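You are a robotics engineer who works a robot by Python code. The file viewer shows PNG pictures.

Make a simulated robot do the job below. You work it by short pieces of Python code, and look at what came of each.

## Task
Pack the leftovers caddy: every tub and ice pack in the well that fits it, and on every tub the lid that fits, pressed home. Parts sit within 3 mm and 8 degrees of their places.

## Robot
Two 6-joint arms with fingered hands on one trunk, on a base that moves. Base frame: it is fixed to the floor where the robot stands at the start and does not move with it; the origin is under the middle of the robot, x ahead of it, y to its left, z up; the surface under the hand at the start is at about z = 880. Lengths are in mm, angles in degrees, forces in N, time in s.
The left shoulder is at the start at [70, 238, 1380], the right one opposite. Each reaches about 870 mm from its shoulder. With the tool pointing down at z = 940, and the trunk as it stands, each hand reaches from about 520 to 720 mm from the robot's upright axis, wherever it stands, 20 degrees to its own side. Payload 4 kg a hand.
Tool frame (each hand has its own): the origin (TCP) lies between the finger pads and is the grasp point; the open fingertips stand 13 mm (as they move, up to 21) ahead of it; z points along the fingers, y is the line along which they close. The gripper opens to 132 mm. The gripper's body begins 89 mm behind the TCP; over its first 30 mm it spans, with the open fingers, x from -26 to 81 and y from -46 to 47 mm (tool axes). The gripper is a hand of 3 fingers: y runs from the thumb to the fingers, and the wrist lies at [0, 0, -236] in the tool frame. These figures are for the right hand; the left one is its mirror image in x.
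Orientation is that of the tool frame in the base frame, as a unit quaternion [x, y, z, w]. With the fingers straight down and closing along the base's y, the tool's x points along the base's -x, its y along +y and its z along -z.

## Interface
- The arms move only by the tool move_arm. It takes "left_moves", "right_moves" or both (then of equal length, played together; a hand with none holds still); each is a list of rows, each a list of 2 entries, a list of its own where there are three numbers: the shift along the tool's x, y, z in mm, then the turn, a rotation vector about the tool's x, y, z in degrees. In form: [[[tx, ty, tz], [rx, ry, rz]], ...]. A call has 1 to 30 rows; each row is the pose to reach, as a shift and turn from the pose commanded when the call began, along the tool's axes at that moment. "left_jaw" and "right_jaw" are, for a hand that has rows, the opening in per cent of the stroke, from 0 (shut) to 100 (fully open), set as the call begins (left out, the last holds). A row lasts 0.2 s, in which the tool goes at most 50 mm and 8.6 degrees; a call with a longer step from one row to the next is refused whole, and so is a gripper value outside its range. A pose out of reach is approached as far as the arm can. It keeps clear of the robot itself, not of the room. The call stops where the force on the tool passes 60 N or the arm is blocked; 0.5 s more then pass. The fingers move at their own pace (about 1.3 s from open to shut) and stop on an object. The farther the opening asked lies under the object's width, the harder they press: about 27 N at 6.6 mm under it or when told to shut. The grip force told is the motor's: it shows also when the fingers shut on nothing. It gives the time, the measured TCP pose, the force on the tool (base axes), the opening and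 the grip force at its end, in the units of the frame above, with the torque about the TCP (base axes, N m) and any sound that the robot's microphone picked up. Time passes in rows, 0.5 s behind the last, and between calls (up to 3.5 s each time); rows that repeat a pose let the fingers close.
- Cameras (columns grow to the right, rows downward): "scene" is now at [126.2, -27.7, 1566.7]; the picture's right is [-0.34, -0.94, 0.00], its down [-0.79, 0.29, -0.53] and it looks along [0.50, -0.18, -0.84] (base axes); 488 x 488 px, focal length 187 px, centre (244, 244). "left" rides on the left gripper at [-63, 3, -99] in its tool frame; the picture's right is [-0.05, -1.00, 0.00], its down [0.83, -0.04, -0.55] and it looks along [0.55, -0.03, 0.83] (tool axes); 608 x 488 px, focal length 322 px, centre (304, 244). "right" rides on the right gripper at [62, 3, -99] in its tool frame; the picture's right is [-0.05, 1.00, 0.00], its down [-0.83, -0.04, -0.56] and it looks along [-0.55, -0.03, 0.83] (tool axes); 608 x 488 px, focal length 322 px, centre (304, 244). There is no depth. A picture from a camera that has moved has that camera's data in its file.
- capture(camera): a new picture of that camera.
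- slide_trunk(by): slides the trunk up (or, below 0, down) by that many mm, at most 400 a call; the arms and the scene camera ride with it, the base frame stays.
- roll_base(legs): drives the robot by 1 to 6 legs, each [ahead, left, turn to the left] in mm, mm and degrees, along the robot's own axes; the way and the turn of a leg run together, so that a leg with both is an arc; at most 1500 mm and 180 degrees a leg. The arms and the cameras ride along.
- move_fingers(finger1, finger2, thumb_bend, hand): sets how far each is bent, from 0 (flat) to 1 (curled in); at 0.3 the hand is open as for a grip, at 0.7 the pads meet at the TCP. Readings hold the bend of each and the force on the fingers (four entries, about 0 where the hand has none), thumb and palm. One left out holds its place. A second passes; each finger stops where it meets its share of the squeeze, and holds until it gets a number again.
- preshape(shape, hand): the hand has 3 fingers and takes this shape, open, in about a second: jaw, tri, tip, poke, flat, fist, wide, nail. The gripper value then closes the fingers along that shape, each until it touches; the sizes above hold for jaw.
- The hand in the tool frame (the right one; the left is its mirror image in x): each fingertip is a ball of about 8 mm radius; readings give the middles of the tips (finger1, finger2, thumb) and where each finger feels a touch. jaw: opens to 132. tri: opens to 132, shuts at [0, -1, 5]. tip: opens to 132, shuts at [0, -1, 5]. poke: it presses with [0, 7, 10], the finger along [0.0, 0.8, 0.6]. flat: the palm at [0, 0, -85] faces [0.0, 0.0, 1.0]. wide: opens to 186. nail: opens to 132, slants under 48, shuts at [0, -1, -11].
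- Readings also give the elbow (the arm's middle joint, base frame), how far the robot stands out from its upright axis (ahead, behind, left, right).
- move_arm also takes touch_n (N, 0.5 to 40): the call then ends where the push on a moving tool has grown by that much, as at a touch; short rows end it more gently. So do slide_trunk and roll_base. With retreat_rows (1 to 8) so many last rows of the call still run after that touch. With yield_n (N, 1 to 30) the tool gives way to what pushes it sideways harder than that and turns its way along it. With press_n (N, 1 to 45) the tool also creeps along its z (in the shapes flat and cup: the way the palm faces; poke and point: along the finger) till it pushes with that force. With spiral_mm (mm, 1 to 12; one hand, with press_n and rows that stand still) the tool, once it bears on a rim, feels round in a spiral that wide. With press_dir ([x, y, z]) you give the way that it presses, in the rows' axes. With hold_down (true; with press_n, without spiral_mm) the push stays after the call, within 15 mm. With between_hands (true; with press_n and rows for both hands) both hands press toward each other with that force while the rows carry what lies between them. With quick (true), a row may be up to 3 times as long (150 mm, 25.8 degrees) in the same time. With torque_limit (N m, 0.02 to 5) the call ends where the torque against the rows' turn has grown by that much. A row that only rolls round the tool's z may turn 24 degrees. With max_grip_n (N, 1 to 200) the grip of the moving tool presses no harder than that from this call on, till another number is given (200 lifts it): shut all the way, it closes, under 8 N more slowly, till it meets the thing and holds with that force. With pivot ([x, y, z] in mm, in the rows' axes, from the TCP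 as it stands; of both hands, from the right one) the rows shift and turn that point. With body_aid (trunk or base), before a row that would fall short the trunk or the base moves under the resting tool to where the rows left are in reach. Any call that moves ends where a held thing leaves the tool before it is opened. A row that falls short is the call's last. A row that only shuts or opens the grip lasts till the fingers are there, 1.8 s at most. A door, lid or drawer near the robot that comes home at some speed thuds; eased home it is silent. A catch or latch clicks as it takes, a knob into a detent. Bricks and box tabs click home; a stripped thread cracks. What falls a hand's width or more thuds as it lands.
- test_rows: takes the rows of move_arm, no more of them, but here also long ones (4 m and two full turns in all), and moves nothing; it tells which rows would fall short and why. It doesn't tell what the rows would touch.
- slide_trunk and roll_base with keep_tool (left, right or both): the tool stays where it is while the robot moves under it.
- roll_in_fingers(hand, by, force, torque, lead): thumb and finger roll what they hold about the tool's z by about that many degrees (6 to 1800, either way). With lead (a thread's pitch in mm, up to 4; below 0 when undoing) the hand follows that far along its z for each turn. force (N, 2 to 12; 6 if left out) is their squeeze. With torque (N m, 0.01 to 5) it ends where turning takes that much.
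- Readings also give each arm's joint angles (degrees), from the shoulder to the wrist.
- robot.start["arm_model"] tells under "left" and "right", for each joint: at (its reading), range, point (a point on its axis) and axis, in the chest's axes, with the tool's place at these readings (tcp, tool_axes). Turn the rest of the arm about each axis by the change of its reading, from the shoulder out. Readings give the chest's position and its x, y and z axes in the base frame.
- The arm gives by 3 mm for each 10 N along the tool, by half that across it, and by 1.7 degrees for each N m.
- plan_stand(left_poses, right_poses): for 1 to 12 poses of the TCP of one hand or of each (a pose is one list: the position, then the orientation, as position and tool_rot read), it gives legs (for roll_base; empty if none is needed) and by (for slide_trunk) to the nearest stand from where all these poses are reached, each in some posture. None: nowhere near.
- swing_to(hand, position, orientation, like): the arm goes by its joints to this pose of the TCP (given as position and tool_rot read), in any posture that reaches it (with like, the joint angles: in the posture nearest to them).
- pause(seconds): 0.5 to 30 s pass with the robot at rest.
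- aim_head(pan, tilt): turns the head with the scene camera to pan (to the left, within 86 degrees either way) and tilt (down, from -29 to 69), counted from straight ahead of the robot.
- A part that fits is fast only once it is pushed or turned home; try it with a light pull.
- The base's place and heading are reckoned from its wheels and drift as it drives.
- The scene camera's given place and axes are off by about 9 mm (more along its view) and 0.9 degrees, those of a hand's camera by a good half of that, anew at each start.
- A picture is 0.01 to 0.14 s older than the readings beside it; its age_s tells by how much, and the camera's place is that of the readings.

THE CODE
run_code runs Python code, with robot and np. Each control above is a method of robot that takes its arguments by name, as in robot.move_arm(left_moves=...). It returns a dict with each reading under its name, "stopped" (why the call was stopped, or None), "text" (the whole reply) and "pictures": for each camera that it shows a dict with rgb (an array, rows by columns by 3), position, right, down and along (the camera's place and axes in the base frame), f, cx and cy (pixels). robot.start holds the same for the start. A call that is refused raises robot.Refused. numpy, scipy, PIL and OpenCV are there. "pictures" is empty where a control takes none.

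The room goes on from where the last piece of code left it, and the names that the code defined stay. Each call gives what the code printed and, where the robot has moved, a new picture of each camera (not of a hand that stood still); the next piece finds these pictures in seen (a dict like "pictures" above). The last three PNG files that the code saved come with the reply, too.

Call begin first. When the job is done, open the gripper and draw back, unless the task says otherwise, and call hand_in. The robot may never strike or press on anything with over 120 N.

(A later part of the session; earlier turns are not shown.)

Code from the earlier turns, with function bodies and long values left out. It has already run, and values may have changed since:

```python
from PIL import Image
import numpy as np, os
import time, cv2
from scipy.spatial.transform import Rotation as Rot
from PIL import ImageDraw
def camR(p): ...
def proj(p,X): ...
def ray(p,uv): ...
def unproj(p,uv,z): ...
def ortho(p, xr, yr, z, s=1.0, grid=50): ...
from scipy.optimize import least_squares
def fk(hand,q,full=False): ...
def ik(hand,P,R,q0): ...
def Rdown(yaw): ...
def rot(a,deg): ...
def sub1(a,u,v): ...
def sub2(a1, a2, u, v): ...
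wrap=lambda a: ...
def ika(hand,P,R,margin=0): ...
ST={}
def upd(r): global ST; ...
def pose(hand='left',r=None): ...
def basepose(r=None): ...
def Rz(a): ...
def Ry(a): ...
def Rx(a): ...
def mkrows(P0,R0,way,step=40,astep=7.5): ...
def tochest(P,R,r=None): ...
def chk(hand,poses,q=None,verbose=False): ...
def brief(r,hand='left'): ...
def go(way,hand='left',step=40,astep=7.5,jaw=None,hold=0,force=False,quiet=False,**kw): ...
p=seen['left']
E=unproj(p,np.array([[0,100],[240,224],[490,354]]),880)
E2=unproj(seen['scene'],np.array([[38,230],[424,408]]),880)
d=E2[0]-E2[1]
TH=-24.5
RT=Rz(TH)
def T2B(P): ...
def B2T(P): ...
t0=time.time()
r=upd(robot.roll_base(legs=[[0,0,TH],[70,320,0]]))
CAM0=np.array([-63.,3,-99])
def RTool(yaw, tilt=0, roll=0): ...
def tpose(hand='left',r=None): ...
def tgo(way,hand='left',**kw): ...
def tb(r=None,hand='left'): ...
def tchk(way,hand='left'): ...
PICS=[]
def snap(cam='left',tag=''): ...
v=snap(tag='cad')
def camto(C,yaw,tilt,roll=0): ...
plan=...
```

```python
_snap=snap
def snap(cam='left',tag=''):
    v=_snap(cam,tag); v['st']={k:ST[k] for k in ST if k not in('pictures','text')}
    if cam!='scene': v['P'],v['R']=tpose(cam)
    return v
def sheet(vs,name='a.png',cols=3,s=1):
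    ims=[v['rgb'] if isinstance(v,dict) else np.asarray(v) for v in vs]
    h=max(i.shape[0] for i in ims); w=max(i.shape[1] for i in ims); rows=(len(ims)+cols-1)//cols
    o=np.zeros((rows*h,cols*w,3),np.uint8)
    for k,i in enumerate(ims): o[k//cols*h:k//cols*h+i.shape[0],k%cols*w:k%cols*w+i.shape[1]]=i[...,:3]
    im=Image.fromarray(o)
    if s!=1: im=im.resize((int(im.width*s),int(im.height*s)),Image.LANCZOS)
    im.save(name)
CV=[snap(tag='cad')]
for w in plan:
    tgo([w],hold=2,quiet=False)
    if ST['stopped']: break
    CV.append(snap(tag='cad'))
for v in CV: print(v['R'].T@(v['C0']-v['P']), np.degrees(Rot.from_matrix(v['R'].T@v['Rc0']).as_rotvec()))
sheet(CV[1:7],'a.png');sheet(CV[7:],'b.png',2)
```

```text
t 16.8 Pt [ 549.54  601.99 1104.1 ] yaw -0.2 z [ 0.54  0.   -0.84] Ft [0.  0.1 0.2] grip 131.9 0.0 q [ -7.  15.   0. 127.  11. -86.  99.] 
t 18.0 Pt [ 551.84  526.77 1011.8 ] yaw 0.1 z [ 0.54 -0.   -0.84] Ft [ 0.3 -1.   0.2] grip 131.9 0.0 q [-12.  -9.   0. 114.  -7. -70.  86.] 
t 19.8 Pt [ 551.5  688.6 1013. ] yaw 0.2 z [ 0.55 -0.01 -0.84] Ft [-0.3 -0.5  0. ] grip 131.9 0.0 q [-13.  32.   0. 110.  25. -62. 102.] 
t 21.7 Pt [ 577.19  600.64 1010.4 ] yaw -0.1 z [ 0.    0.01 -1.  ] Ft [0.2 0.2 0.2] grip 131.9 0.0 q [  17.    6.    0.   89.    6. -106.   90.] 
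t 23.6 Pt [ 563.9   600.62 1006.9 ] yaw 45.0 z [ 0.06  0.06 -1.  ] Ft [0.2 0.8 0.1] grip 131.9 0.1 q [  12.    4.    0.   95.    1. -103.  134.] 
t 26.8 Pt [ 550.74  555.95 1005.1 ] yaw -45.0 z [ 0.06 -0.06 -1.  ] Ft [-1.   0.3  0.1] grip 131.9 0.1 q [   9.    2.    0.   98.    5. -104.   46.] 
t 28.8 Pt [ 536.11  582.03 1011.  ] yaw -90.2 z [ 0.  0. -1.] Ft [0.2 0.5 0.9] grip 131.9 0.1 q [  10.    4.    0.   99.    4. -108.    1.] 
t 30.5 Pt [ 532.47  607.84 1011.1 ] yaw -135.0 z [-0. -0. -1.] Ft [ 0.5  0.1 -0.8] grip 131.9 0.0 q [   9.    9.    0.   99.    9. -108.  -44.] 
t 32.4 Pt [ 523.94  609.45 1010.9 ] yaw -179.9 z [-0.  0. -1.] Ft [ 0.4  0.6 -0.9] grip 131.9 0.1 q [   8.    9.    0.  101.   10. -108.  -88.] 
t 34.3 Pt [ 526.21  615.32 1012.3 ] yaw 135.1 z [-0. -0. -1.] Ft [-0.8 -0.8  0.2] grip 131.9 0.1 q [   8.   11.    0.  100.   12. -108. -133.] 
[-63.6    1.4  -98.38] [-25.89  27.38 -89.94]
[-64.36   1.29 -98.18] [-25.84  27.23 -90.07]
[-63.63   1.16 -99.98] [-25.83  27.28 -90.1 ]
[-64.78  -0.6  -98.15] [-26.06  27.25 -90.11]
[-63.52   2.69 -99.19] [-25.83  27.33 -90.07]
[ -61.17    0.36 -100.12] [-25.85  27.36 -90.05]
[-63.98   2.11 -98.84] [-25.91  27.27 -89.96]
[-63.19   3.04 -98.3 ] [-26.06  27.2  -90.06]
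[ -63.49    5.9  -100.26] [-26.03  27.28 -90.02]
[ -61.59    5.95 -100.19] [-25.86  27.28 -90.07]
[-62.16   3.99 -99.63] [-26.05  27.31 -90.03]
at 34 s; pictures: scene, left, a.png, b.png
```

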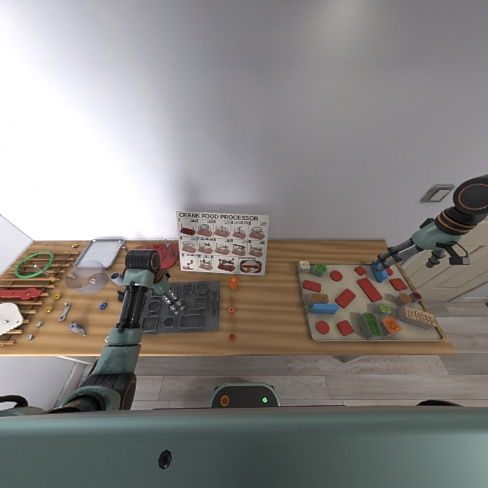

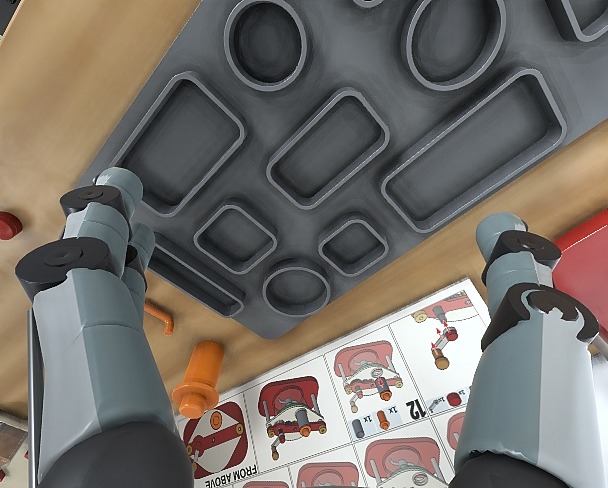

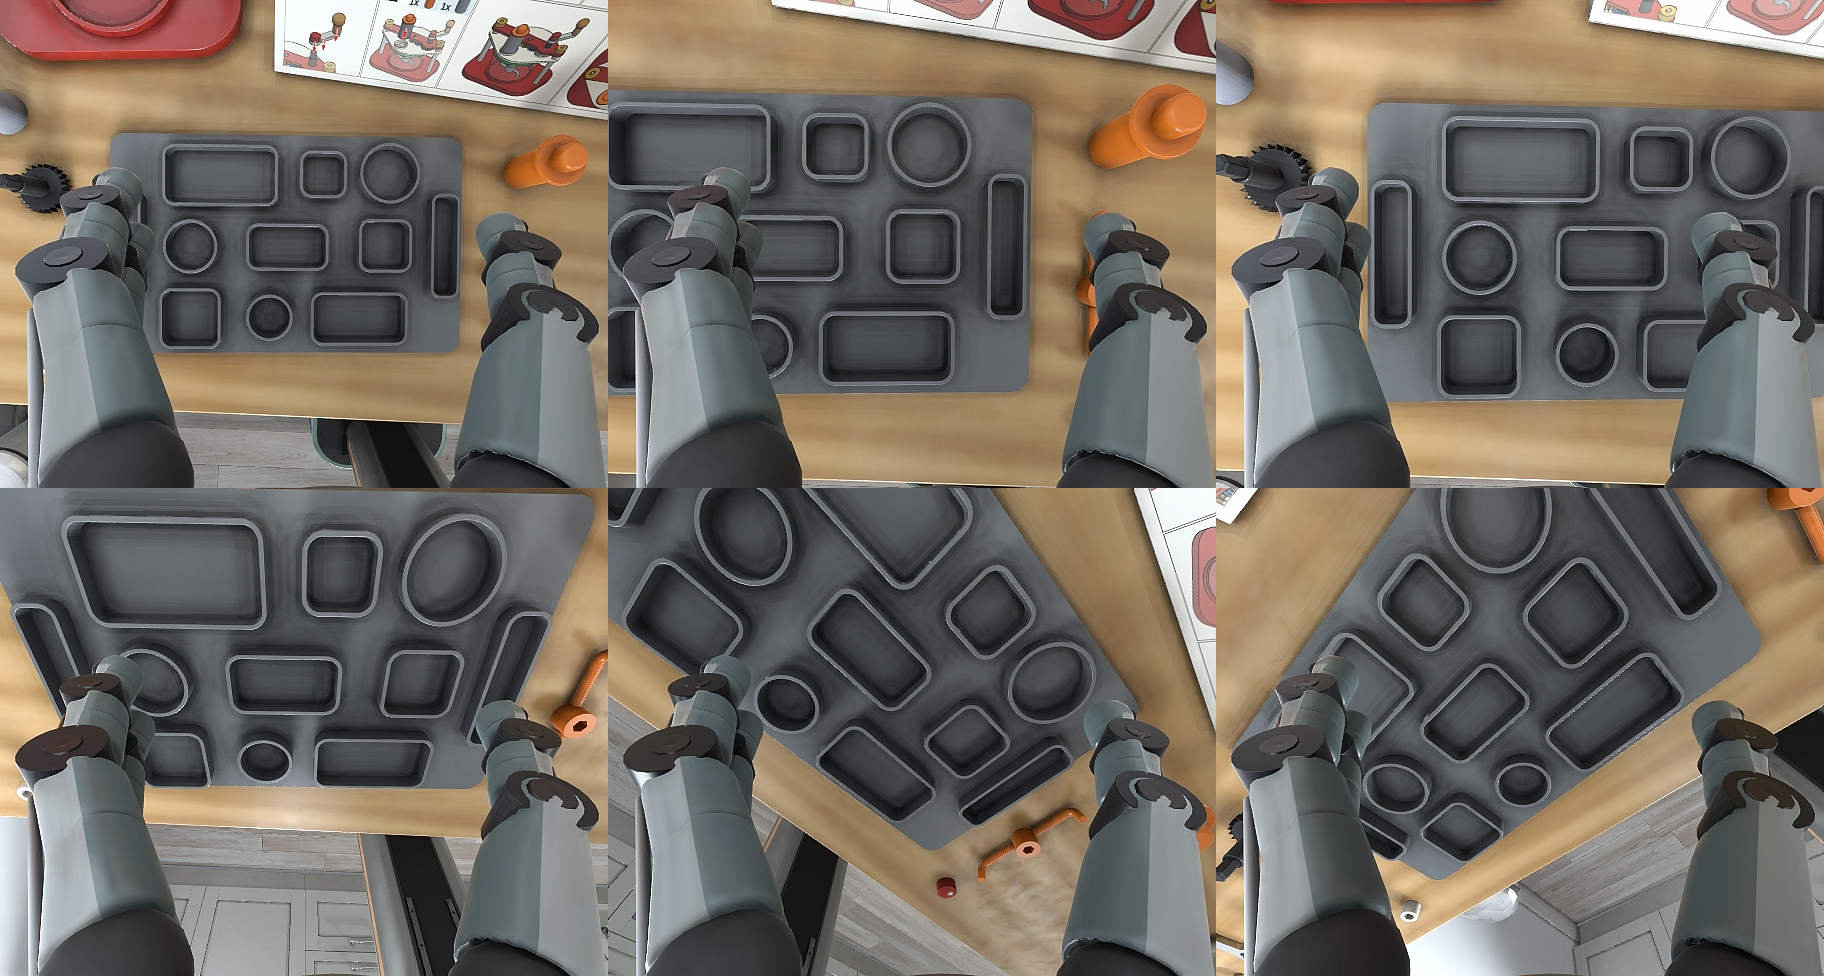

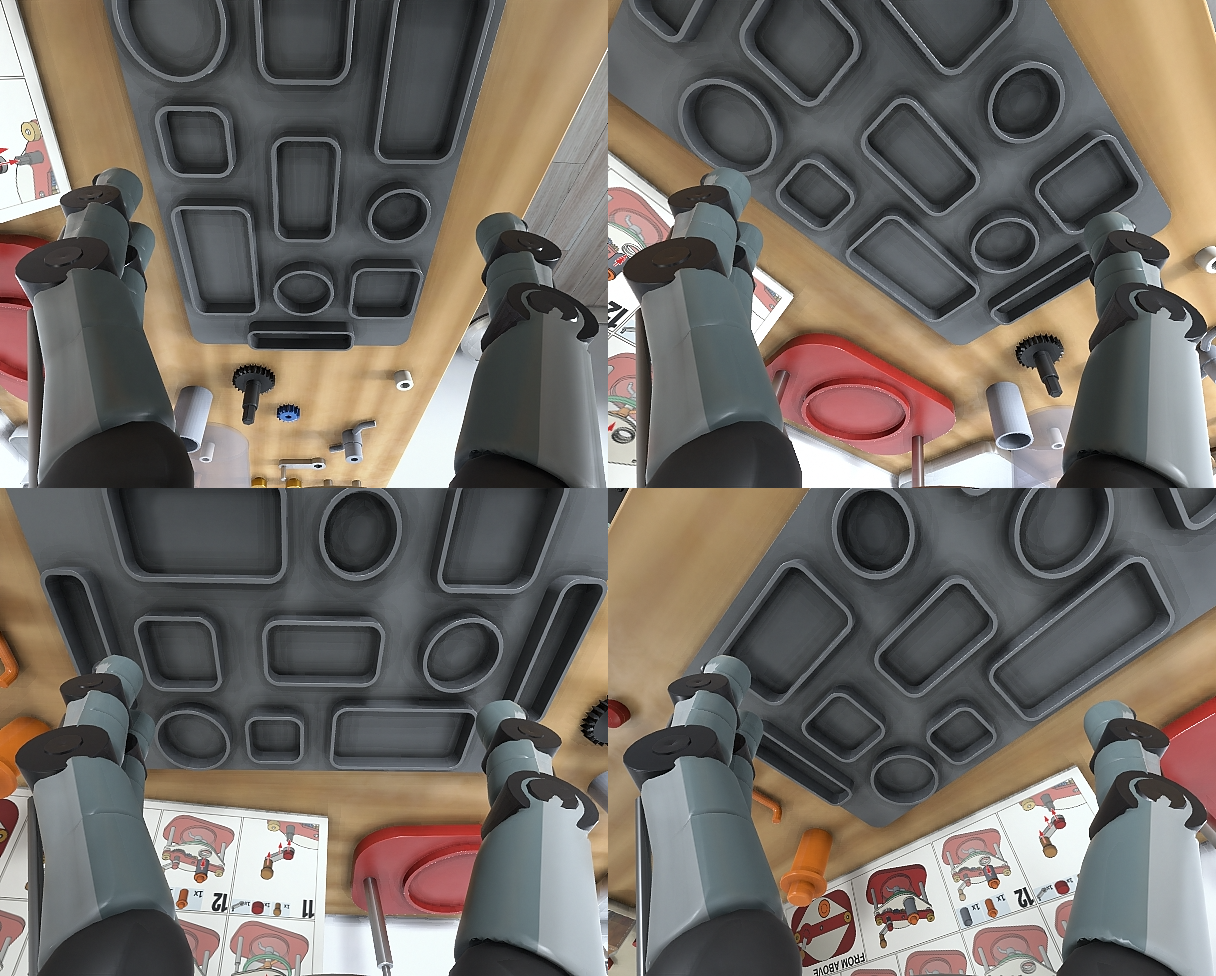

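```python
CAL={'left':dict(dr=np.zeros(3),dt=np.zeros(3),f=322.1,k1=0.,dc=np.zeros(2)),'right':dict(dr=np.zeros(3),dt=np.zeros(3),f=322.1,k1=0.,dc=np.zeros(2)),'scene':dict(dr=np.zeros(3),dt=np.zeros(3),f=187.2,k1=0.,dc=np.zeros(2))}
def cpose(v,cal=None):
    cal=cal or CAL[v['cam']]
    C=v['C0']+v['Rc0']@cal['dt']; R=v['Rc0']@Rot.from_rotvec(np.radians(cal['dr'])).as_matrix()
    if 'adj' in v:
        C=C+v['adj'][:3]; R=Rot.from_rotvec(np.radians(v['adj'][3:])).as_matrix()@R
    return C,R
def pj(v,X,cal=None,CR=None):
    cal=cal or CAL[v['cam']]; C,R=CR or cpose(v,cal)
    c=(np.asarray(X,float)-C)@R; n=c[...,:2]/c[...,2:3]
    n=n*(1+cal['k1']*(n*n).sum(-1,keepdims=True))
    return n*cal['f']+np.array([v['cx']-.5,v['cy']-.5])+cal['dc']
def rays(v,uv):
    cal=CAL[v['cam']]; C,R=cpose(v)
    n0=(np.asarray(uv,float)-np.array([v['cx']-.5,v['cy']-.5])-cal['dc'])/cal['f']; n=n0.copy()
    for _ in range(6): n=n0/(1+cal['k1']*(n*n).sum(-1,keepdims=True))
    return C,np.concatenate([n,np.ones(n.shape[:-1]+(1,))],-1)@R.T
def upj(v,uv,z):
    C,d=rays(v,uv); return C+d*((z-C[2])/d[...,2])[...,None]
def orth(v,ur,vr,z,s=2.,grid=20):
    xs=ur[1]-(np.arange(int((ur[1]-ur[0])*s)))/s; ys=vr[1]-(np.arange(int((vr[1]-vr[0])*s)))/s
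    X,Y=np.meshgrid(xs,ys,indexing='ij'); P=np.stack([X,Y,np.full_like(X,z)],-1)
    uv=pj(v,P).astype(np.float32)
    im=Image.fromarray(cv2.remap(v['rgb'],uv[...,0],uv[...,1],cv2.INTER_CUBIC)); d=ImageDraw.Draw(im,'RGBA')
    if grid:
        for x in range(int(np.ceil(ur[0]/grid))*grid,int(ur[1]),grid):
            d.line([(0,(ur[1]-x)*s),(im.width,(ur[1]-x)*s)],fill=(255,255,0,50)); d.text((2,(ur[1]-x)*s),str(x),fill=(255,255,0,255))
        for y in range(int(np.ceil(vr[0]/grid))*grid,int(vr[1]),grid):
            d.line([((vr[1]-y)*s,0),((vr[1]-y)*s,im.height)],fill=(255,255,0,50)); d.text(((vr[1]-y)*s,2),str(y),fill=(255,255,0,255))
    return im
orth(CV[0],(410,690),(400,810),898,3.5).save('a.png')
Image.fromarray(CV[9]['rgb']).crop((130,0,510,290)).resize((1520,1160),Image.LANCZOS).save('b.png')
```

```text
at 34 s; pictures: a.png, b.png
```

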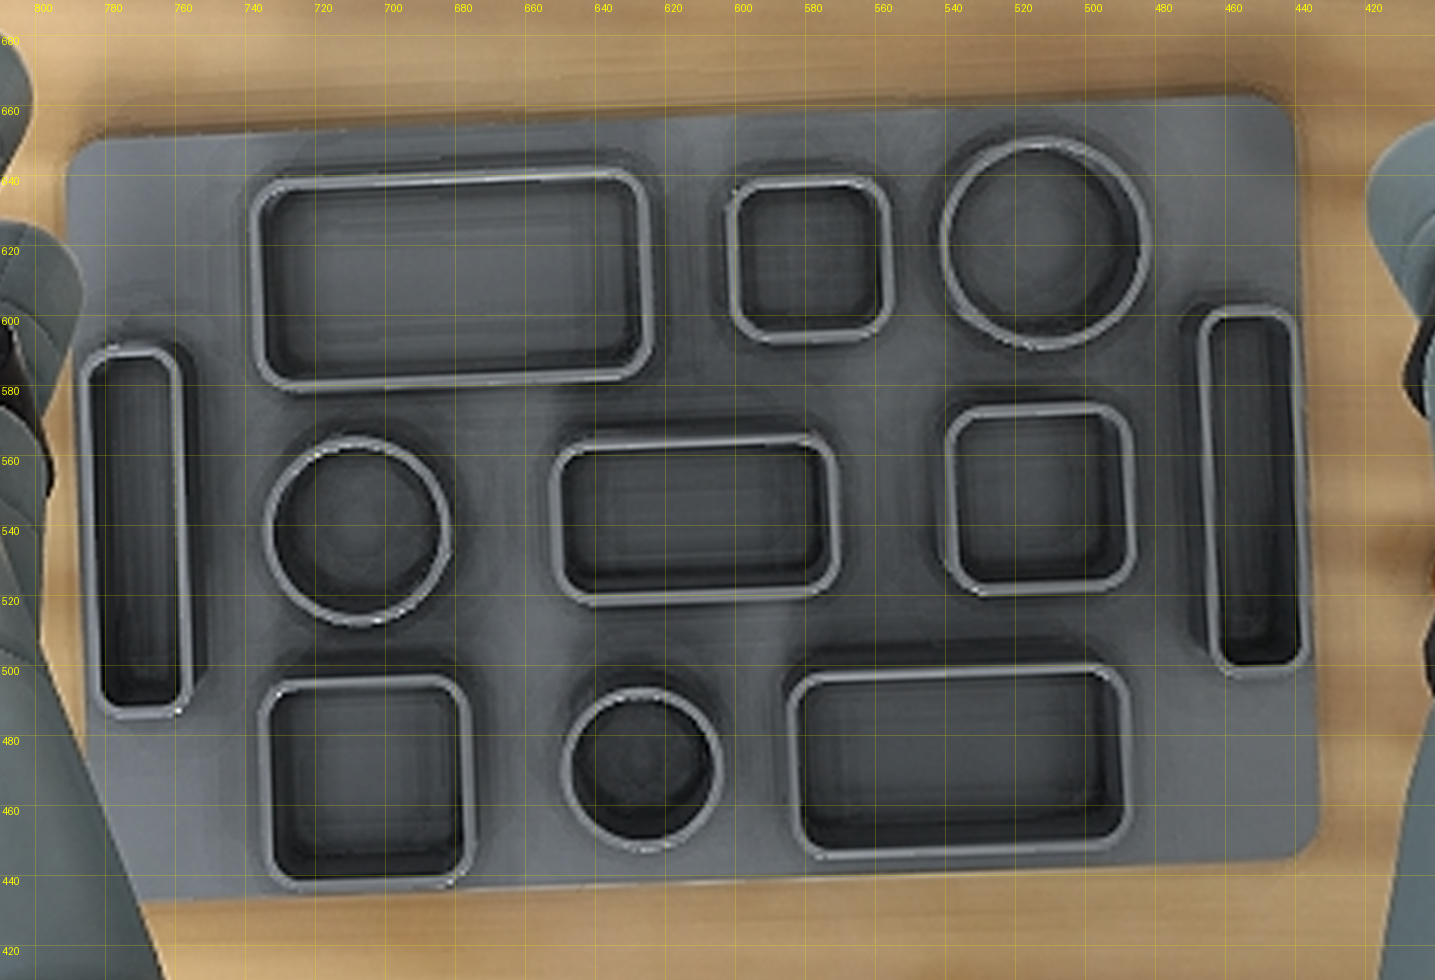

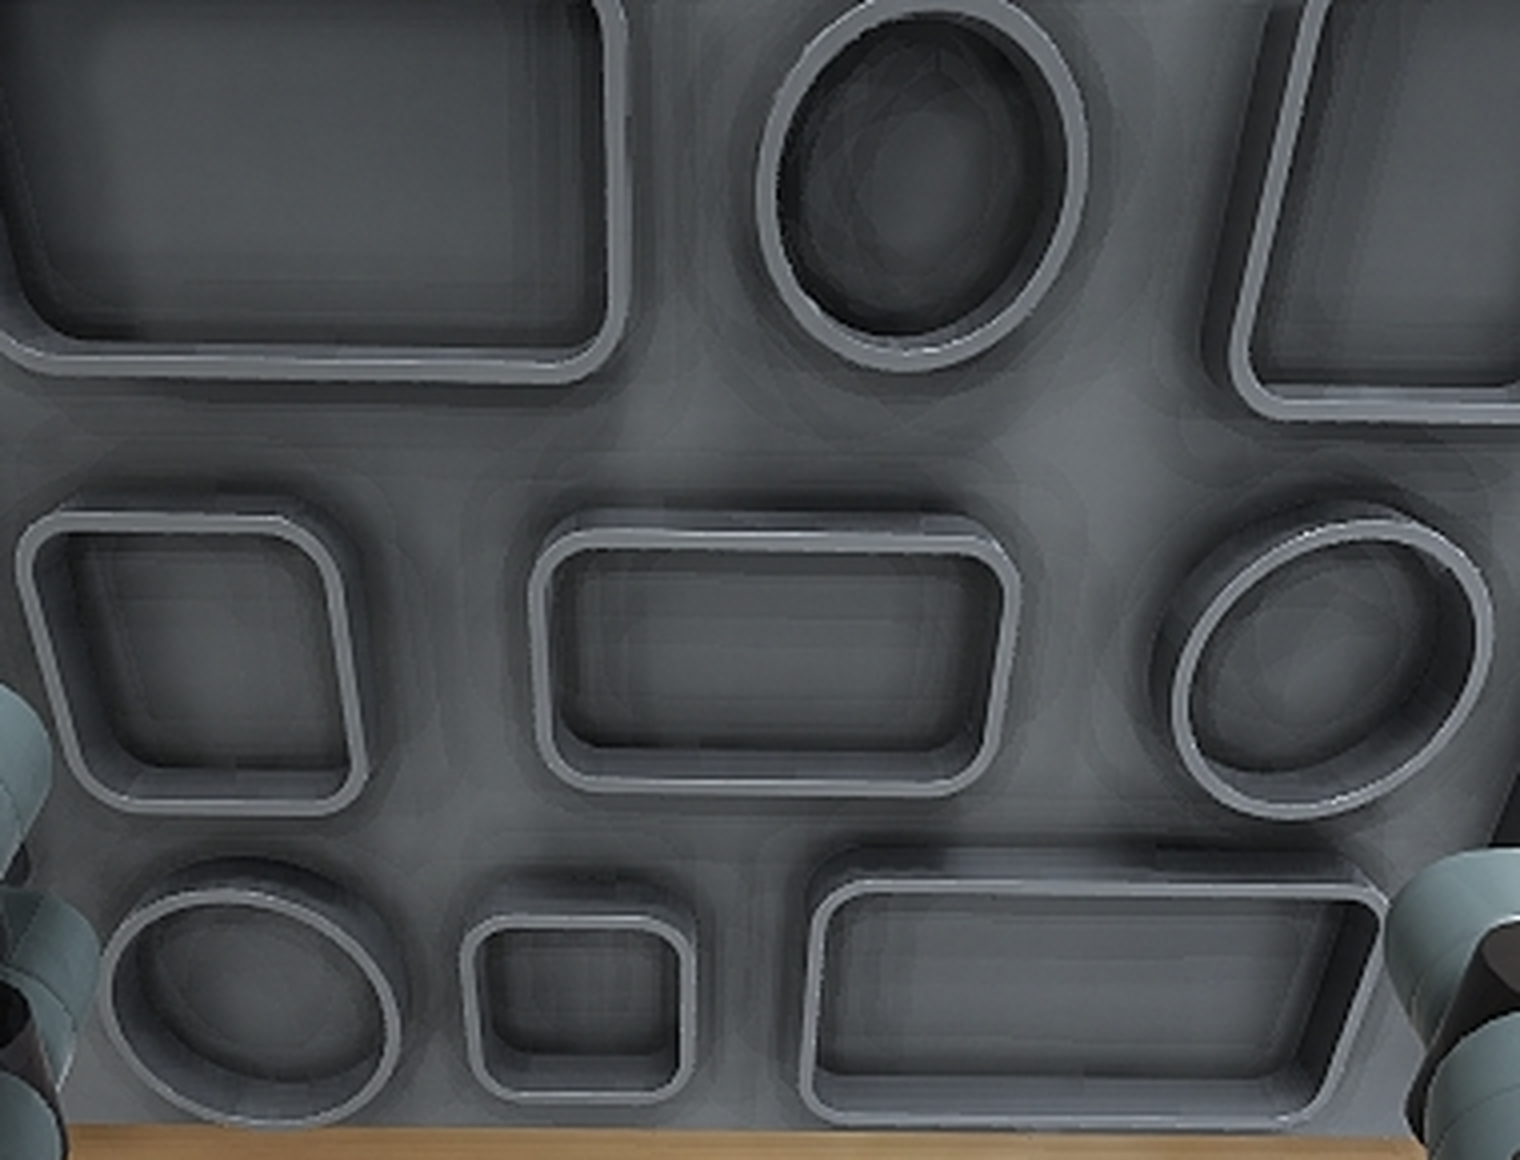

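```python
from scipy.ndimage import map_coordinates, gaussian_filter
def rrect(a,b,r,ds=3.):
    # outline of rounded rectangle, full sizes a (x), b (y); returns points, normals and (sx,sy) side signs
    r=min(r,a/2,b/2); pts=[];nr=[]
    cs=[(1,1),(-1,1),(-1,-1),(1,-1)]
    for k,(sx,sy) in enumerate(cs):
        c=np.array([sx*(a/2-r),sy*(b/2-r)]); n=max(2,int(round(np.pi/2*r/ds)))
        for t in (np.arange(n)+.5)/n:
            an=(k+t)*np.pi/2; nn=np.array([np.cos(an),np.sin(an)]); pts.append(c+r*nn); nr.append(nn)
        an=(k+1)*np.pi/2; nn=np.array([np.cos(an),np.sin(an)]).round()
        s2=cs[(k+1)%4]; c2=np.array([s2[0]*(a/2-r),s2[1]*(b/2-r)]); L=np.linalg.norm(c2-c); n=int(round(L/ds))
        for t in (np.arange(n)+.5)/max(n,1): pts.append(c+(c2-c)*t+r*nn); nr.append(nn)
    return np.array(pts),np.array(nr)
def sdf(p,a,b,r):
    r=min(r,a/2,b/2); q=np.abs(p)-np.array([a/2-r,b/2-r])
    return np.linalg.norm(np.maximum(q,0),axis=-1)+np.minimum(q.max(-1),0)-r
def R2(a): a=np.radians(a); return np.array([[np.cos(a),-np.sin(a)],[np.sin(a),np.cos(a)]])
m=Image.new('L',(608,488),0); d=ImageDraw.Draw(m)
d.polygon([(88,178),(100,162),(130,162),(148,180),(146,215),(160,230),(152,290),(152,335),(182,420),(200,470),(200,488),(20,488),(20,310),(8,265),(30,240),(58,228),(54,192)],fill=255)
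d.polygon([(470,235),(480,210),(515,206),(535,226),(568,245),(562,280),(604,310),(608,488),(448,488),(450,445),(474,335),(484,305),(476,275)],fill=255)
FMASK=np.array(m)>0
W0={'RL':(610,680.9,58,112,9),'SS':(615.7,578.5,44,44,9),'CL':(620.3,511.4,58,58,99),'CM':(538.3,707.7,51.5,51.5,99),'RS':(541.7,611.7,44,79.5,9),'SM':(547.4,512.6,51,51,9),'SL':(466.3,705,58,58,9),'CS':(470.3,626.5,44,44,99),'RM':(472.5,535.7,51,94.5,9),'IL':(538.3,771.4,103,26,7),'IR':(549.7,452,103,26,7)}
CAD=np.array([544.,611.7,2.05,898.])
WELL={k:np.r_[(np.array(w[:2])-CAD[:2])@R2(CAD[2]),w[2:]] for k,w in W0.items()}
def gray(v):
    if 'g' not in v: v['g']=gaussian_filter(v['rgb'].astype(float).mean(-1),0.5)
    return v['g']
def samp(g,uv): return map_coordinates(g,[uv[...,1],uv[...,0]],order=1,mode='nearest')
def ridge(v,cad,wells,rng=3.,mask=FMASK,keys=None,minc=10):
    out=[]
    for k,w in wells.items():
        if keys and k not in keys: continue
        p,n=rrect(*w[2:5]); p=(p+w[:2])@R2(cad[2]).T+cad[:2]; n=n@R2(cad[2]).T
        s=np.arange(-rng-3,rng+3.01,.2)
        X=p[:,None]+n[:,None]*s[None,:,None]; X=np.concatenate([X,np.full(X.shape[:2]+(1,),cad[3])],-1)
        uv=pj(v,X); I=samp(gray(v),uv)
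        ok=(uv[...,0]>1).all(1)&(uv[...,0]<606).all(1)&(uv[...,1]>1).all(1)&(uv[...,1]<486).all(1)
        ui=np.clip(np.round(uv).astype(int),0,[607,487])
        if mask is not None: ok&=~mask[ui[...,1],ui[...,0]].any(1)
        rgb=v['rgb'][ui[...,1],ui[...,0]].astype(float); ok&=(np.abs(rgb[...,0]-rgb[...,2])[:,8:-8].max(1)<30)
        G=np.gradient(I,axis=1)/.2; G=gaussian_filter(G,(0,1.5)); h=7
        up=G[:,:-2*h]; dn=-G[:,2*h:]
        sc=np.sqrt(np.maximum(up,0)*np.maximum(dn,0)); sc[:,:8]=0; sc[:,-8:]=0
        j=sc.argmax(1); ii=np.arange(len(j))
        for i in np.where(ok&(sc[ii,j]>minc))[0]:
            a=j[i]-4+np.argmax(G[i,j[i]-4:j[i]+5]); b=j[i]+2*h-4+np.argmin(G[i,j[i]+2*h-4:j[i]+2*h+5])
            sm=(s[a]+s[b])/2
            out.append((k,pj(v,np.r_[p[i]+n[i]*sm,cad[3]]),s[b]-s[a]))
    return out
def drawmodel(v,cad,wells,s=2,obs=None):
    im=Image.fromarray(v['rgb']).resize((608*s,488*s),Image.BICUBIC); d=ImageDraw.Draw(im)
    for k,w in wells.items():
        p,n=rrect(*w[2:5],ds=1.5); p=(p+w[:2])@R2(cad[2]).T+cad[:2]
        uv=(pj(v,np.c_[p,np.full(len(p),cad[3])])+.5)*s
        d.line([tuple(x) for x in np.r_[uv,uv[:1]]],fill=(255,0,0))
    for o in obs or []:
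        x,y=(o[1]+.5)*s; d.ellipse([x-1,y-1,x+1,y+1],fill=(0,255,0))
    return im
sheet([drawmodel(CV[i],CAD,WELL,1,ridge(CV[i],CAD,WELL,5)) for i in (2,3,4,7,9,10)],'a.png')
```

```text
at 34 s; pictures: a.png
```

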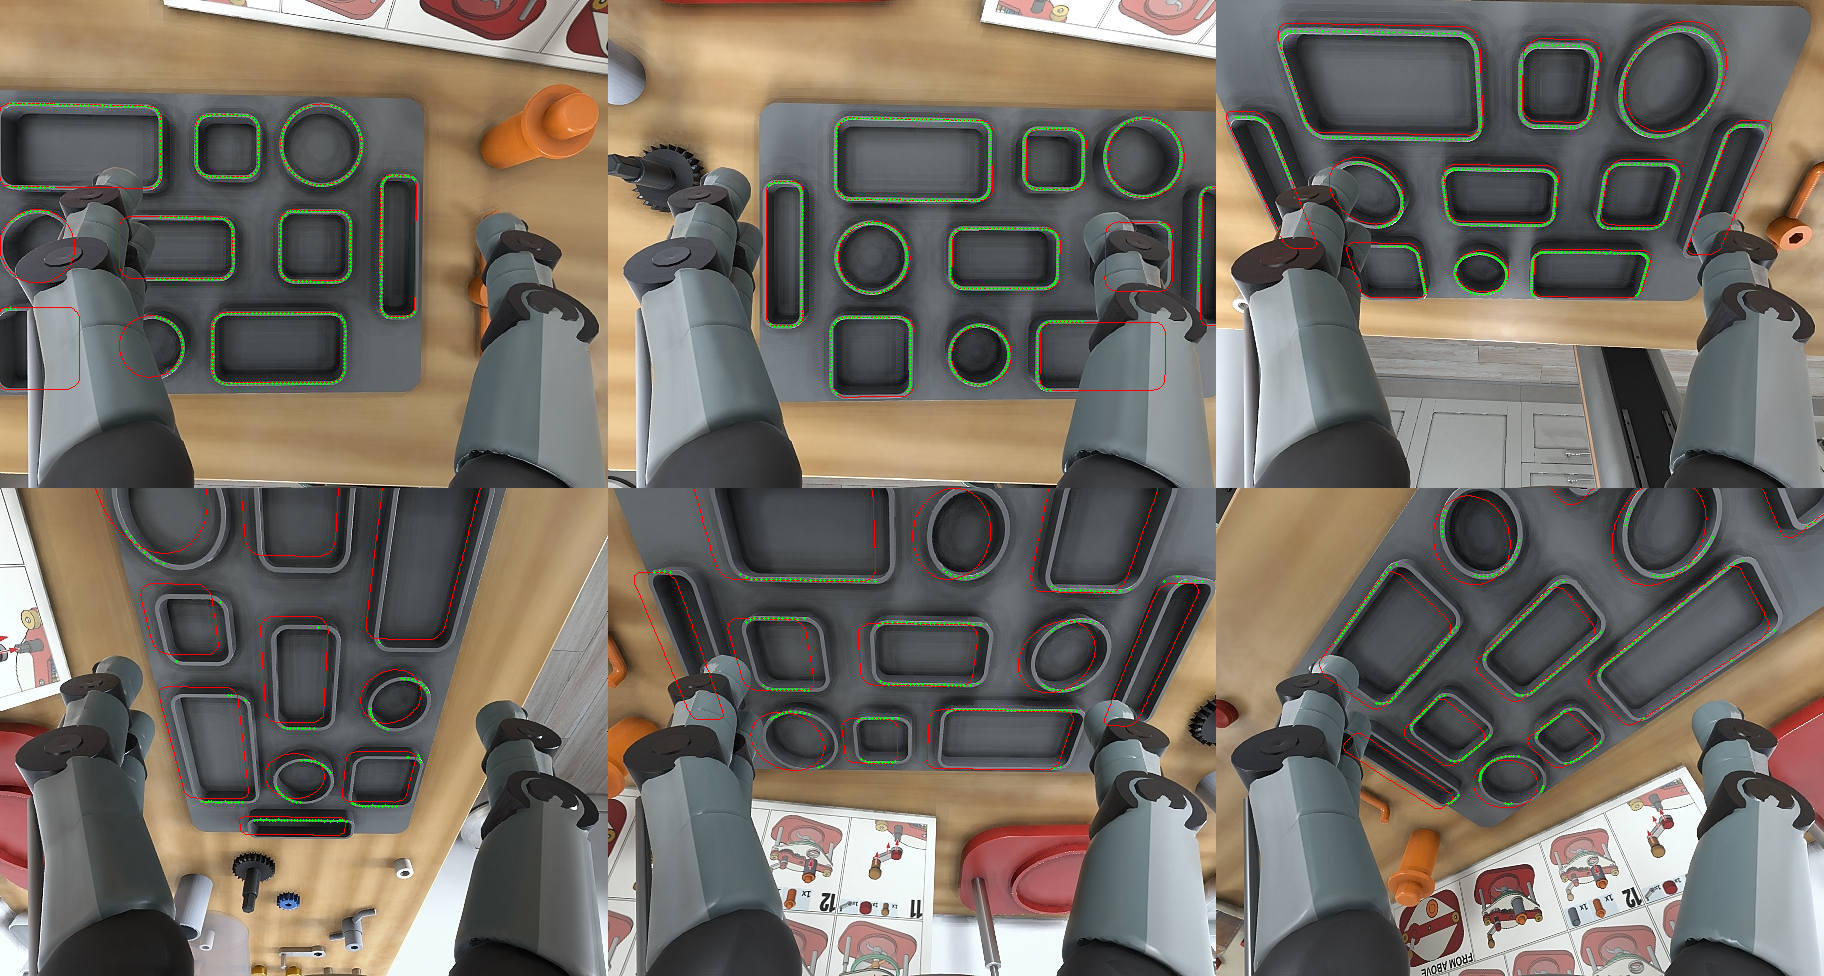

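```python
def coarse(v,cad,wells,R=14,mask=FMASK,keys=None,step=1.):
    P=[];N=[]
    for k,w in wells.items():
        if keys and k not in keys: continue
        p,n=rrect(*w[2:5],ds=6); P.append((p+w[:2])@R2(cad[2]).T+cad[:2]); N.append(n@R2(cad[2]).T)
    P=np.vstack(P);N=np.vstack(N); best=(-1e9,); CR=cpose(v); g=gray(v)
    for du in np.arange(-R,R+.1,step):
        for dv in np.arange(-R,R+.1,step):
            X=np.stack([P+[du,dv]+N*s for s in(-3,0,3)],1); X=np.concatenate([X,np.full((len(P),3,1),cad[3])],-1)
            uv=pj(v,X,CR=CR); I=samp(g,uv); ui=np.clip(np.round(uv[:,1]).astype(int),0,[607,487])
            sc=np.clip(np.minimum(I[:,1]-I[:,0],I[:,1]-I[:,2]),0,30)
            if mask is not None: sc=sc*~mask[ui[:,1],ui[:,0]]
            sc=sc.sum()
            if sc>best[0]: best=(sc,du,dv)
    return best
for v in CV:
    b=coarse(v,CAD,WELL); v['obs']=ridge(v,CAD+[b[1],b[2],0,0],WELL,3.5); print(b,len(v['obs']))
KEYS=list(WELL)
def resv(v,cad,wells):
    out=[]
    uv=np.array([o[1] for o in v['obs']]); ks=np.array([o[0] for o in v['obs']])
    X=upj(v,uv,cad[3]); q=(X[:,:2]-cad[:2])@R2(cad[2]); r=np.zeros(len(uv))
    for k,w in wells.items():
        s=ks==k; r[s]=sdf(q[s]-w[:2],*w[2:5])
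    return r
def bundle(views,useadj=True,intr=True,sp=0.7,sr=0.1):
    global CAD,WELL
    cal=CAL['left']
    def unpack(x):
        cal['dr']=x[0:3];cal['dt']=x[3:6]
        if intr: cal['f']=x[6];cal['k1']=x[7]
        cad=np.array([CAD[0],CAD[1],x[8],x[9]]); wells={}
        for i,k in enumerate(KEYS):
            w=x[10+5*i:15+5*i].copy()
            if k[0]=='C': w[3]=w[2]; w[4]=99
            wells[k]=w
        if useadj:
            for i,v in enumerate(views): v['adj']=x[65+6*i:71+6*i]
        return cad,wells
    x0=np.r_[cal['dr'],cal['dt'],cal['f'],cal['k1'],CAD[2:],np.concatenate([WELL[k] for k in KEYS])]
    if useadj: x0=np.r_[x0,np.concatenate([v.get('adj',np.zeros(6)) for v in views])]
    def f(x):
        cad,wells=unpack(x)
        r=[resv(v,cad,wells) for v in views]
        r=np.concatenate(r); r=np.sign(r)*np.sqrt(2*.09*(np.sqrt(1+r*r/.09)-1))/0.8
        pr=[(x-x0)[:65]*1e-3]
        if useadj: pr+=[(x[65:].reshape(-1,6)/np.array([sp]*3+[sr]*3)).ravel()]
        return np.concatenate([r]+pr)
    s=least_squares(f,x0,x_scale='jac',max_nfev=25)
    CAD,WELL=unpack(s.x)
    print('cal',{k:np.round(cal[k],3) for k in cal},'CAD',CAD)
    for v in views: r=resv(v,CAD,WELL); print('  n',len(r),'mad %.2f'%np.median(np.abs(r)),v.get('adj',''))
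t0=time.time()
bundle(CV,useadj=False,intr=False)
for v in CV: v['obs']=ridge(v,CAD,WELL,2.5)
bundle(CV,True,True)
for v in CV: v['obs']=ridge(v,CAD,WELL,1.5)
bundle(CV,True,True)
for k in KEYS: print(k,WELL[k])
print(np.median([o[2] for v in CV for o in v['obs']]),time.time()-t0)
```

```text
(np.float64(10928.264428865199), np.float64(0.0), np.float64(0.0)) 714
(np.float64(9664.632169428049), np.float64(1.0), np.float64(0.0)) 678
(np.float64(7421.814801194434), np.float64(-1.0), np.float64(-1.0)) 475
(np.float64(8777.24625711396), np.float64(0.0), np.float64(2.0)) 580
(np.float64(8270.109123494245), np.float64(-4.0), np.float64(1.0)) 572
(np.float64(7908.765930370303), np.float64(0.0), np.float64(0.0)) 531
(np.float64(7888.818339047608), np.float64(-5.0), np.float64(1.0)) 525
(np.float64(7984.089652516186), np.float64(-8.0), np.float64(6.0)) 582
(np.float64(8736.700132618313), np.float64(-4.0), np.float64(9.0)) 578
(np.float64(8483.665763795938), np.float64(-2.0), np.float64(10.0)) 540
(np.float64(8229.105523062004), np.float64(0.0), np.float64(7.0)) 550
cal {'dr': array([-0.18, -0.22,  0.14]), 'dt': array([-3.38,  1.27, -7.84]), 'f': np.float64(322.1), 'k1': np.float64(0.0), 'dc': array([0., 0.])} CAD [544.   611.7    2.02 902.31]
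  n 714 mad 0.32 
  n 678 mad 0.47 
  n 475 mad 0.16 
  n 580 mad 0.14 
  n 572 mad 0.37 
  n 531 mad 0.57 
  n 525 mad 0.48 
  n 582 mad 0.76 
  n 578 mad 0.39 
  n 540 mad 0.34 
  n 550 mad 0.34 
cal {'dr': array([-0.15, -0.08,  0.17]), 'dt': array([-4.16,  1.64, -7.36]), 'f': np.float64(322.188), 'k1': np.float64(0.0), 'dc': array([0., 0.])} CAD [544.   611.7    1.98 903.34]
  n 705 mad 0.10 [ 0.19  0.1   0.34  0.01 -0.01  0.01]
  n 663 mad 0.13 [-0.31  0.4  -0.71  0.03  0.03  0.04]
  n 494 mad 0.09 [ 0.26  0.29 -0.41  0.02  0.01 -0.02]
  n 575 mad 0.08 [ 0.   -0.46  0.43 -0.04 -0.03 -0.03]
  n 565 mad 0.07 [-0.17 -0.56  0.46 -0.01 -0.    0.05]
  n 537 mad 0.06 [ 0.06  0.55 -0.93  0.04  0.01 -0.05]
  n 537 mad 0.06 [-0.54  0.14  0.56  0.03  0.05  0.03]
  n 589 mad 0.09 [ 0.81 -0.6   1.28 -0.03 -0.06  0.03]
  n 567 mad 0.06 [-0.34  0.59 -0.83  0.02  0.04  0.02]
  n 547 mad 0.07 [-0.46 -0.16  0.34 -0.01  0.02 -0.07]
  n 541 mad 0.05 [ 0.49 -0.28 -0.53  0.01 -0.04  0.01]
cal {'dr': array([-0.16, -0.07,  0.17]), 'dt': array([-4.19,  1.61, -7.33]), 'f': np.float64(322.228), 'k1': np.float64(0.0), 'dc': array([0., 0.])} CAD [544.   611.7    1.98 903.34]
  n 710 mad 0.10 [0.23 0.12 0.33 0.   0.   0.02]
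  n 666 mad 0.12 [-0.31  0.41 -0.73  0.02  0.03  0.04]
  n 493 mad 0.10 [ 0.25  0.28 -0.41  0.03  0.01 -0.02]
  n 585 mad 0.09 [-0.01 -0.48  0.42 -0.05 -0.03 -0.04]
  n 560 mad 0.10 [-0.15 -0.6   0.46 -0.01 -0.    0.04]
  n 543 mad 0.08 [ 0.06  0.58 -0.92  0.03  0.01 -0.05]
  n 562 mad 0.08 [-0.59  0.16  0.56  0.03  0.04  0.02]
  n 585 mad 0.09 [ 0.85 -0.59  1.33 -0.04 -0.06  0.04]
  n 561 mad 0.09 [-0.34  0.6  -0.8   0.01  0.04  0.02]
  n 562 mad 0.09 [-0.52 -0.21  0.31  0.01 -0.   -0.08]
  n 538 mad 0.09 [ 0.53 -0.27 -0.55  0.   -0.03  0.01]
RL [ 66.85  72.44  58.26 111.9   10.44]
SS [ 68.82 -30.87  44.33  44.28  10.33]
CL [ 70.8  -98.41  58.06  58.06  99.  ]
CM [ -4.7  102.24  51.16  51.16  99.  ]
RS [-4.76  4.88 44.27 80.06 10.33]
SM [ -2.72 -94.44  51.27  51.24  10.35]
SL [-77.19 102.23  58.24  58.27  10.49]
CS [-76.26  22.74  44.18  44.18  99.  ]
RM [-77.26 -68.61  51.29  95.89  10.36]
IL [ -2.7  165.86 103.95  26.45   8.29]
IR [  -2.73 -156.    103.82   26.34    8.27]
3.0000000000000027 36.53085780143738
at 34 s; pictures: none, as the robot has not moved
```

```python
Rm0=Rot.from_matrix([v['R'].T@v['Rc0'] for v in CV]).mean().as_matrix()
tm0=np.mean([v['R'].T@(v['C0']-v['P']) for v in CV],0)
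print(tm0)
cal=CAL['left']; tm=tm0+Rm0@cal['dt']; Rm=Rm0@Rot.from_rotvec(np.radians(cal['dr'])).as_matrix(); print(tm,Rm.round(4))
def toolfromcam(v):
    C,R=cpose(v); Rt=R@Rm.T; return C-Rt@tm,Rt
Pc,Rc=CV[0]['P'],CV[0]['R']
for i,v in enumerate(CV):
    if i>0:
        a=CV[i-1]; Pt,Rt_=plan[i-1]
        Pc=Pc+Rc@(a['R'].T@(Pt-a['P'])); Rc=Rc@a['R'].T@Rt_
    P,R=toolfromcam(v)
    print('read-true',v['P']-P,'chain-true',Pc-P,np.degrees(Rot.from_matrix(Rc@R.T).as_rotvec()),np.degrees(Rot.from_matrix(v['R']@R.T).as_rotvec()),v['st']['chest position'])
for i in range(4):
    r=upd(robot.pause(seconds=0.5)); v=snap(); print(v['P'],v['C0'])
# fingertips drawn
v=CV[1]; P,R=toolfromcam(v); im=Image.fromarray(v['rgb']).resize((1824,1464),Image.BICUBIC); d=ImageDraw.Draw(im)
for t in v['st']['left_fingertips']:
    X=P+R@np.array(t); C,_=cpose(v); n=(X-C)/np.linalg.norm(X-C); a=np.cross(n,[0,0,1.]);a/=np.linalg.norm(a); b=np.cross(n,a)
    uv=(pj(v,np.array([X+8*(a*np.cos(t)+b*np.sin(t)) for t in np.linspace(0,6.3,40)]))+.5)*3
    d.line([tuple(x) for x in uv],fill=(255,0,0))
im.crop((0,400,1824,1000)).save('a.png')
```

```text
[-63.22   2.48 -99.2 ]
[ -65.74    6.8  -106.19] [[-0.05  0.83  0.56]
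 [-1.   -0.04 -0.03]
 [-0.   -0.56  0.83]]
read-true [-0.9   1.06  0.19] chain-true [-0.9   1.06  0.19] [ 0.06 -0.04  0.1 ] [ 0.06 -0.04  0.1 ] [203.1, 266.1, 1486.7]
read-true [-1.34  0.76  0.98] chain-true [ 0.21  1.77 -0.46] [-0.26 -0.05 -0.05] [-0.01  0.06 -0.04] [201.6, 265.0, 1486.7]
read-true [-0.28  1.12 -0.47] chain-true [ 0.69  1.96 -0.73] [ 0.01 -0.07 -0.01] [ 0.04  0.06 -0.01] [201.3, 264.9, 1486.7]
read-true [-1.81  3.5  -0.41] chain-true [-1.27  2.73 -1.1 ] [ 0.25 -0.15 -0.02] [-0.04 -0.03 -0.07] [201.3, 265.0, 1486.7]
read-true [-0.22  0.64 -0.42] chain-true [ 0.21  2.28 -0.88] [0.1  0.09 0.06] [ 0.08  0.04 -0.09] [201.6, 264.6, 1486.7]
read-true [-0.15  2.45  0.22] chain-true [ 0.23  3.03 -1.25] [-0.08  0.04  0.13] [0.03 0.06 0.02] [201.4, 264.8, 1486.4]
read-true [ 0.34  0.61 -0.29] chain-true [-0.34  1.37 -0.9 ] [-0.2  -0.03  0.12] [-0.   -0.04  0.06] [201.3, 264.8, 1486.4]
read-true [-1.73  0.58 -0.4 ] chain-true [-1.55  2.32 -1.1 ] [-0.19  0.21  0.2 ] [ 0.01  0.2  -0.01] [201.3, 264.8, 1486.4]
read-true [-1.98  1.99 -0.3 ] chain-true [-1.93  2.54 -1.18] [-0.08 -0.13  0.21] [-0.02  0.04  0.01] [201.4, 265.2, 1486.4]
read-true [-1.05  3.66 -1.24] chain-true [-1.95  3.73 -2.05] [-0.22 -0.25  0.12] [-0.04 -0.05  0.05] [201.3, 265.1, 1486.4]
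read-true [-0.31  2.28 -0.01] chain-true [-0.76  4.6  -2.14] [ 0.15 -0.19 -0.03] [0.1  0.06 0.01] [201.4, 265.1, 1486.4]
[ 526.12  615.28 1012.3 ] [ 479.28  656.57 1111.7 ]
[ 526.12  615.28 1012.3 ] [ 479.23  656.44 1111.7 ]
[ 526.16  615.19 1012.3 ] [ 479.23  656.44 1111.7 ]
[ 526.12  615.28 1012.3 ] [ 479.32  656.48 1111.7 ]
at 36 s; pictures: scene, a.png
```

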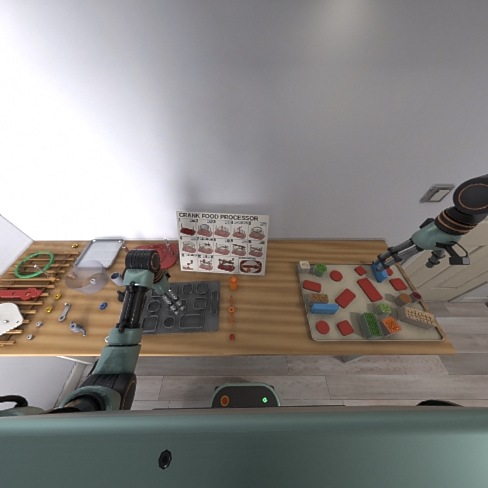

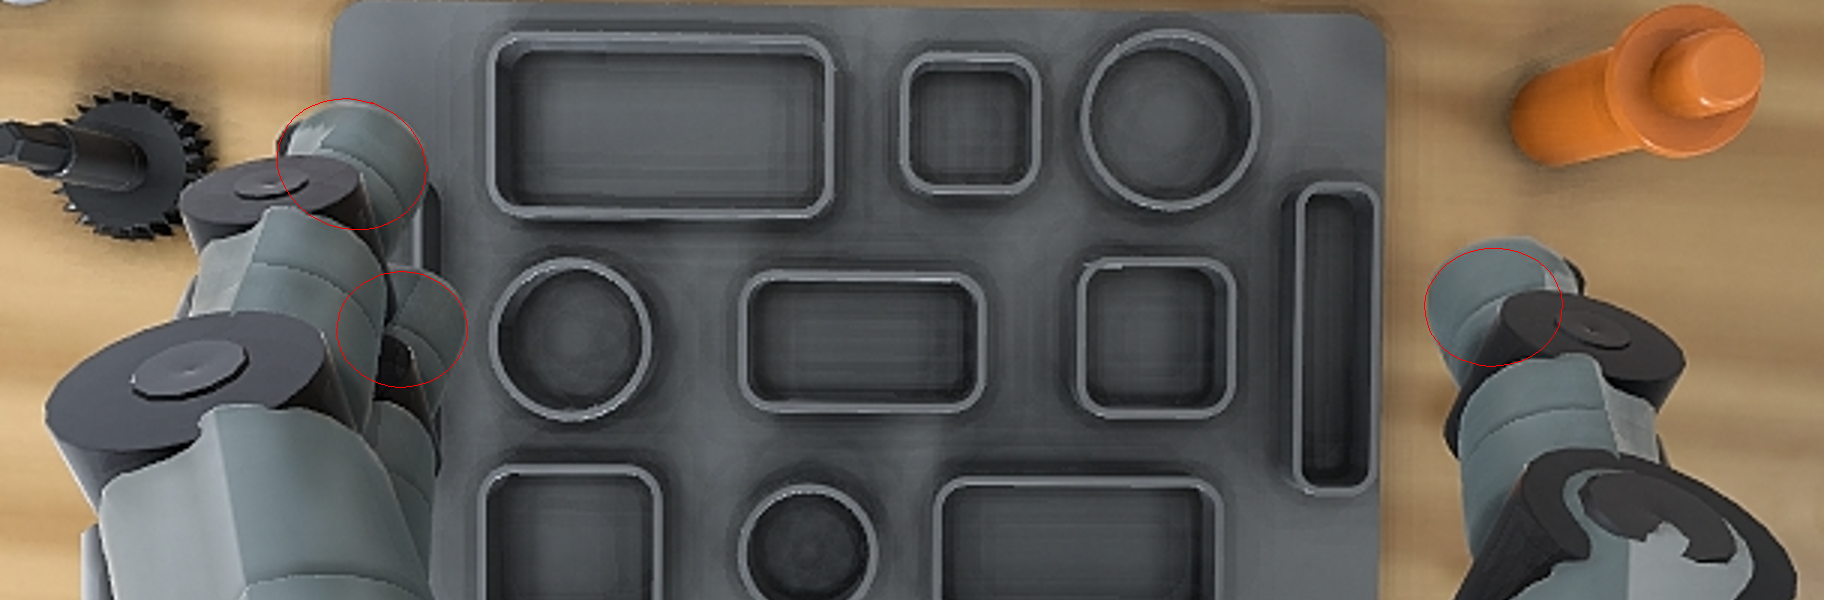

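```python
def baseT():
    b=basepose(); return np.r_[B2T([b[0],b[1],0])[:2],b[2]-TH]
def drive(u,v,h=0,**kw):
    b=baseT(); d=(np.array([u,v])-b[:2])@R2(b[2]); dh=float(h-b[2])
    legs=[[float(d[0]),float(d[1]),0]]
    if abs(dh)>1.5: legs.append([0,0,dh])
    r=upd(robot.roll_base(legs=legs,**kw)); print('base',baseT(),r['stopped'] or ''); 
    for l in r['text'].split('\n'):
        if any(w in l.lower() for w in ('sound','heard','click','thud','short')): print('  >>',l)
    return r
def curyaw():
    # unwrapped yaw of the left tool in the table frame, from J7
    P,R=tpose(); y=np.degrees(np.arctan2(-R[1,1]*0-R[0,1],R[1,1])); est=ST['left_joint angles'][6]-90
    return y+360*round((est-y)/360)
def yawway(P1,yaw1,tilt1=0,tilt0=None):
    P0,R0=tpose(); y0=curyaw()
    if tilt0 is None: tilt0=np.degrees(np.arcsin(np.clip(-R0[2,0],-1,1)))
    n=max(1,int(np.ceil(abs(yaw1-y0)/60)))
    return [(P0+(np.asarray(P1,float)-P0)*i/n,RTool(y0+(yaw1-y0)*i/n,tilt0+(tilt1-tilt0)*i/n)) for i in range(1,n+1)]
print(curyaw())
tgo(yawway((580,610,1040),0,0),quiet=False)
tgo([camto((550,620,1230),0,33)],quiet=False)
drive(70,-510)
TV=[snap(tag='tray')]
```

```text
-224.8181139479648
t 43.7 Pt [ 580.17  610.02 1039.5 ] yaw 0.3 z [ 0.    0.01 -1.  ] Ft [0.  0.  0.3] grip 131.9 0.2 q [  18.    8.    0.   92.    8. -110.   90.] 
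t 45.3 Pt [ 548.75  616.25 1113.3 ] yaw -0.1 z [ 0.55 -0.   -0.84] Ft [-0.8  0.3 -0.8] grip 131.9 0.1 q [ -7.  22.   0. 128.  16. -85. 103.] 
base [  67.45 -521.04   -0.5 ]
at 50 s; pictures: scene, right, left
```

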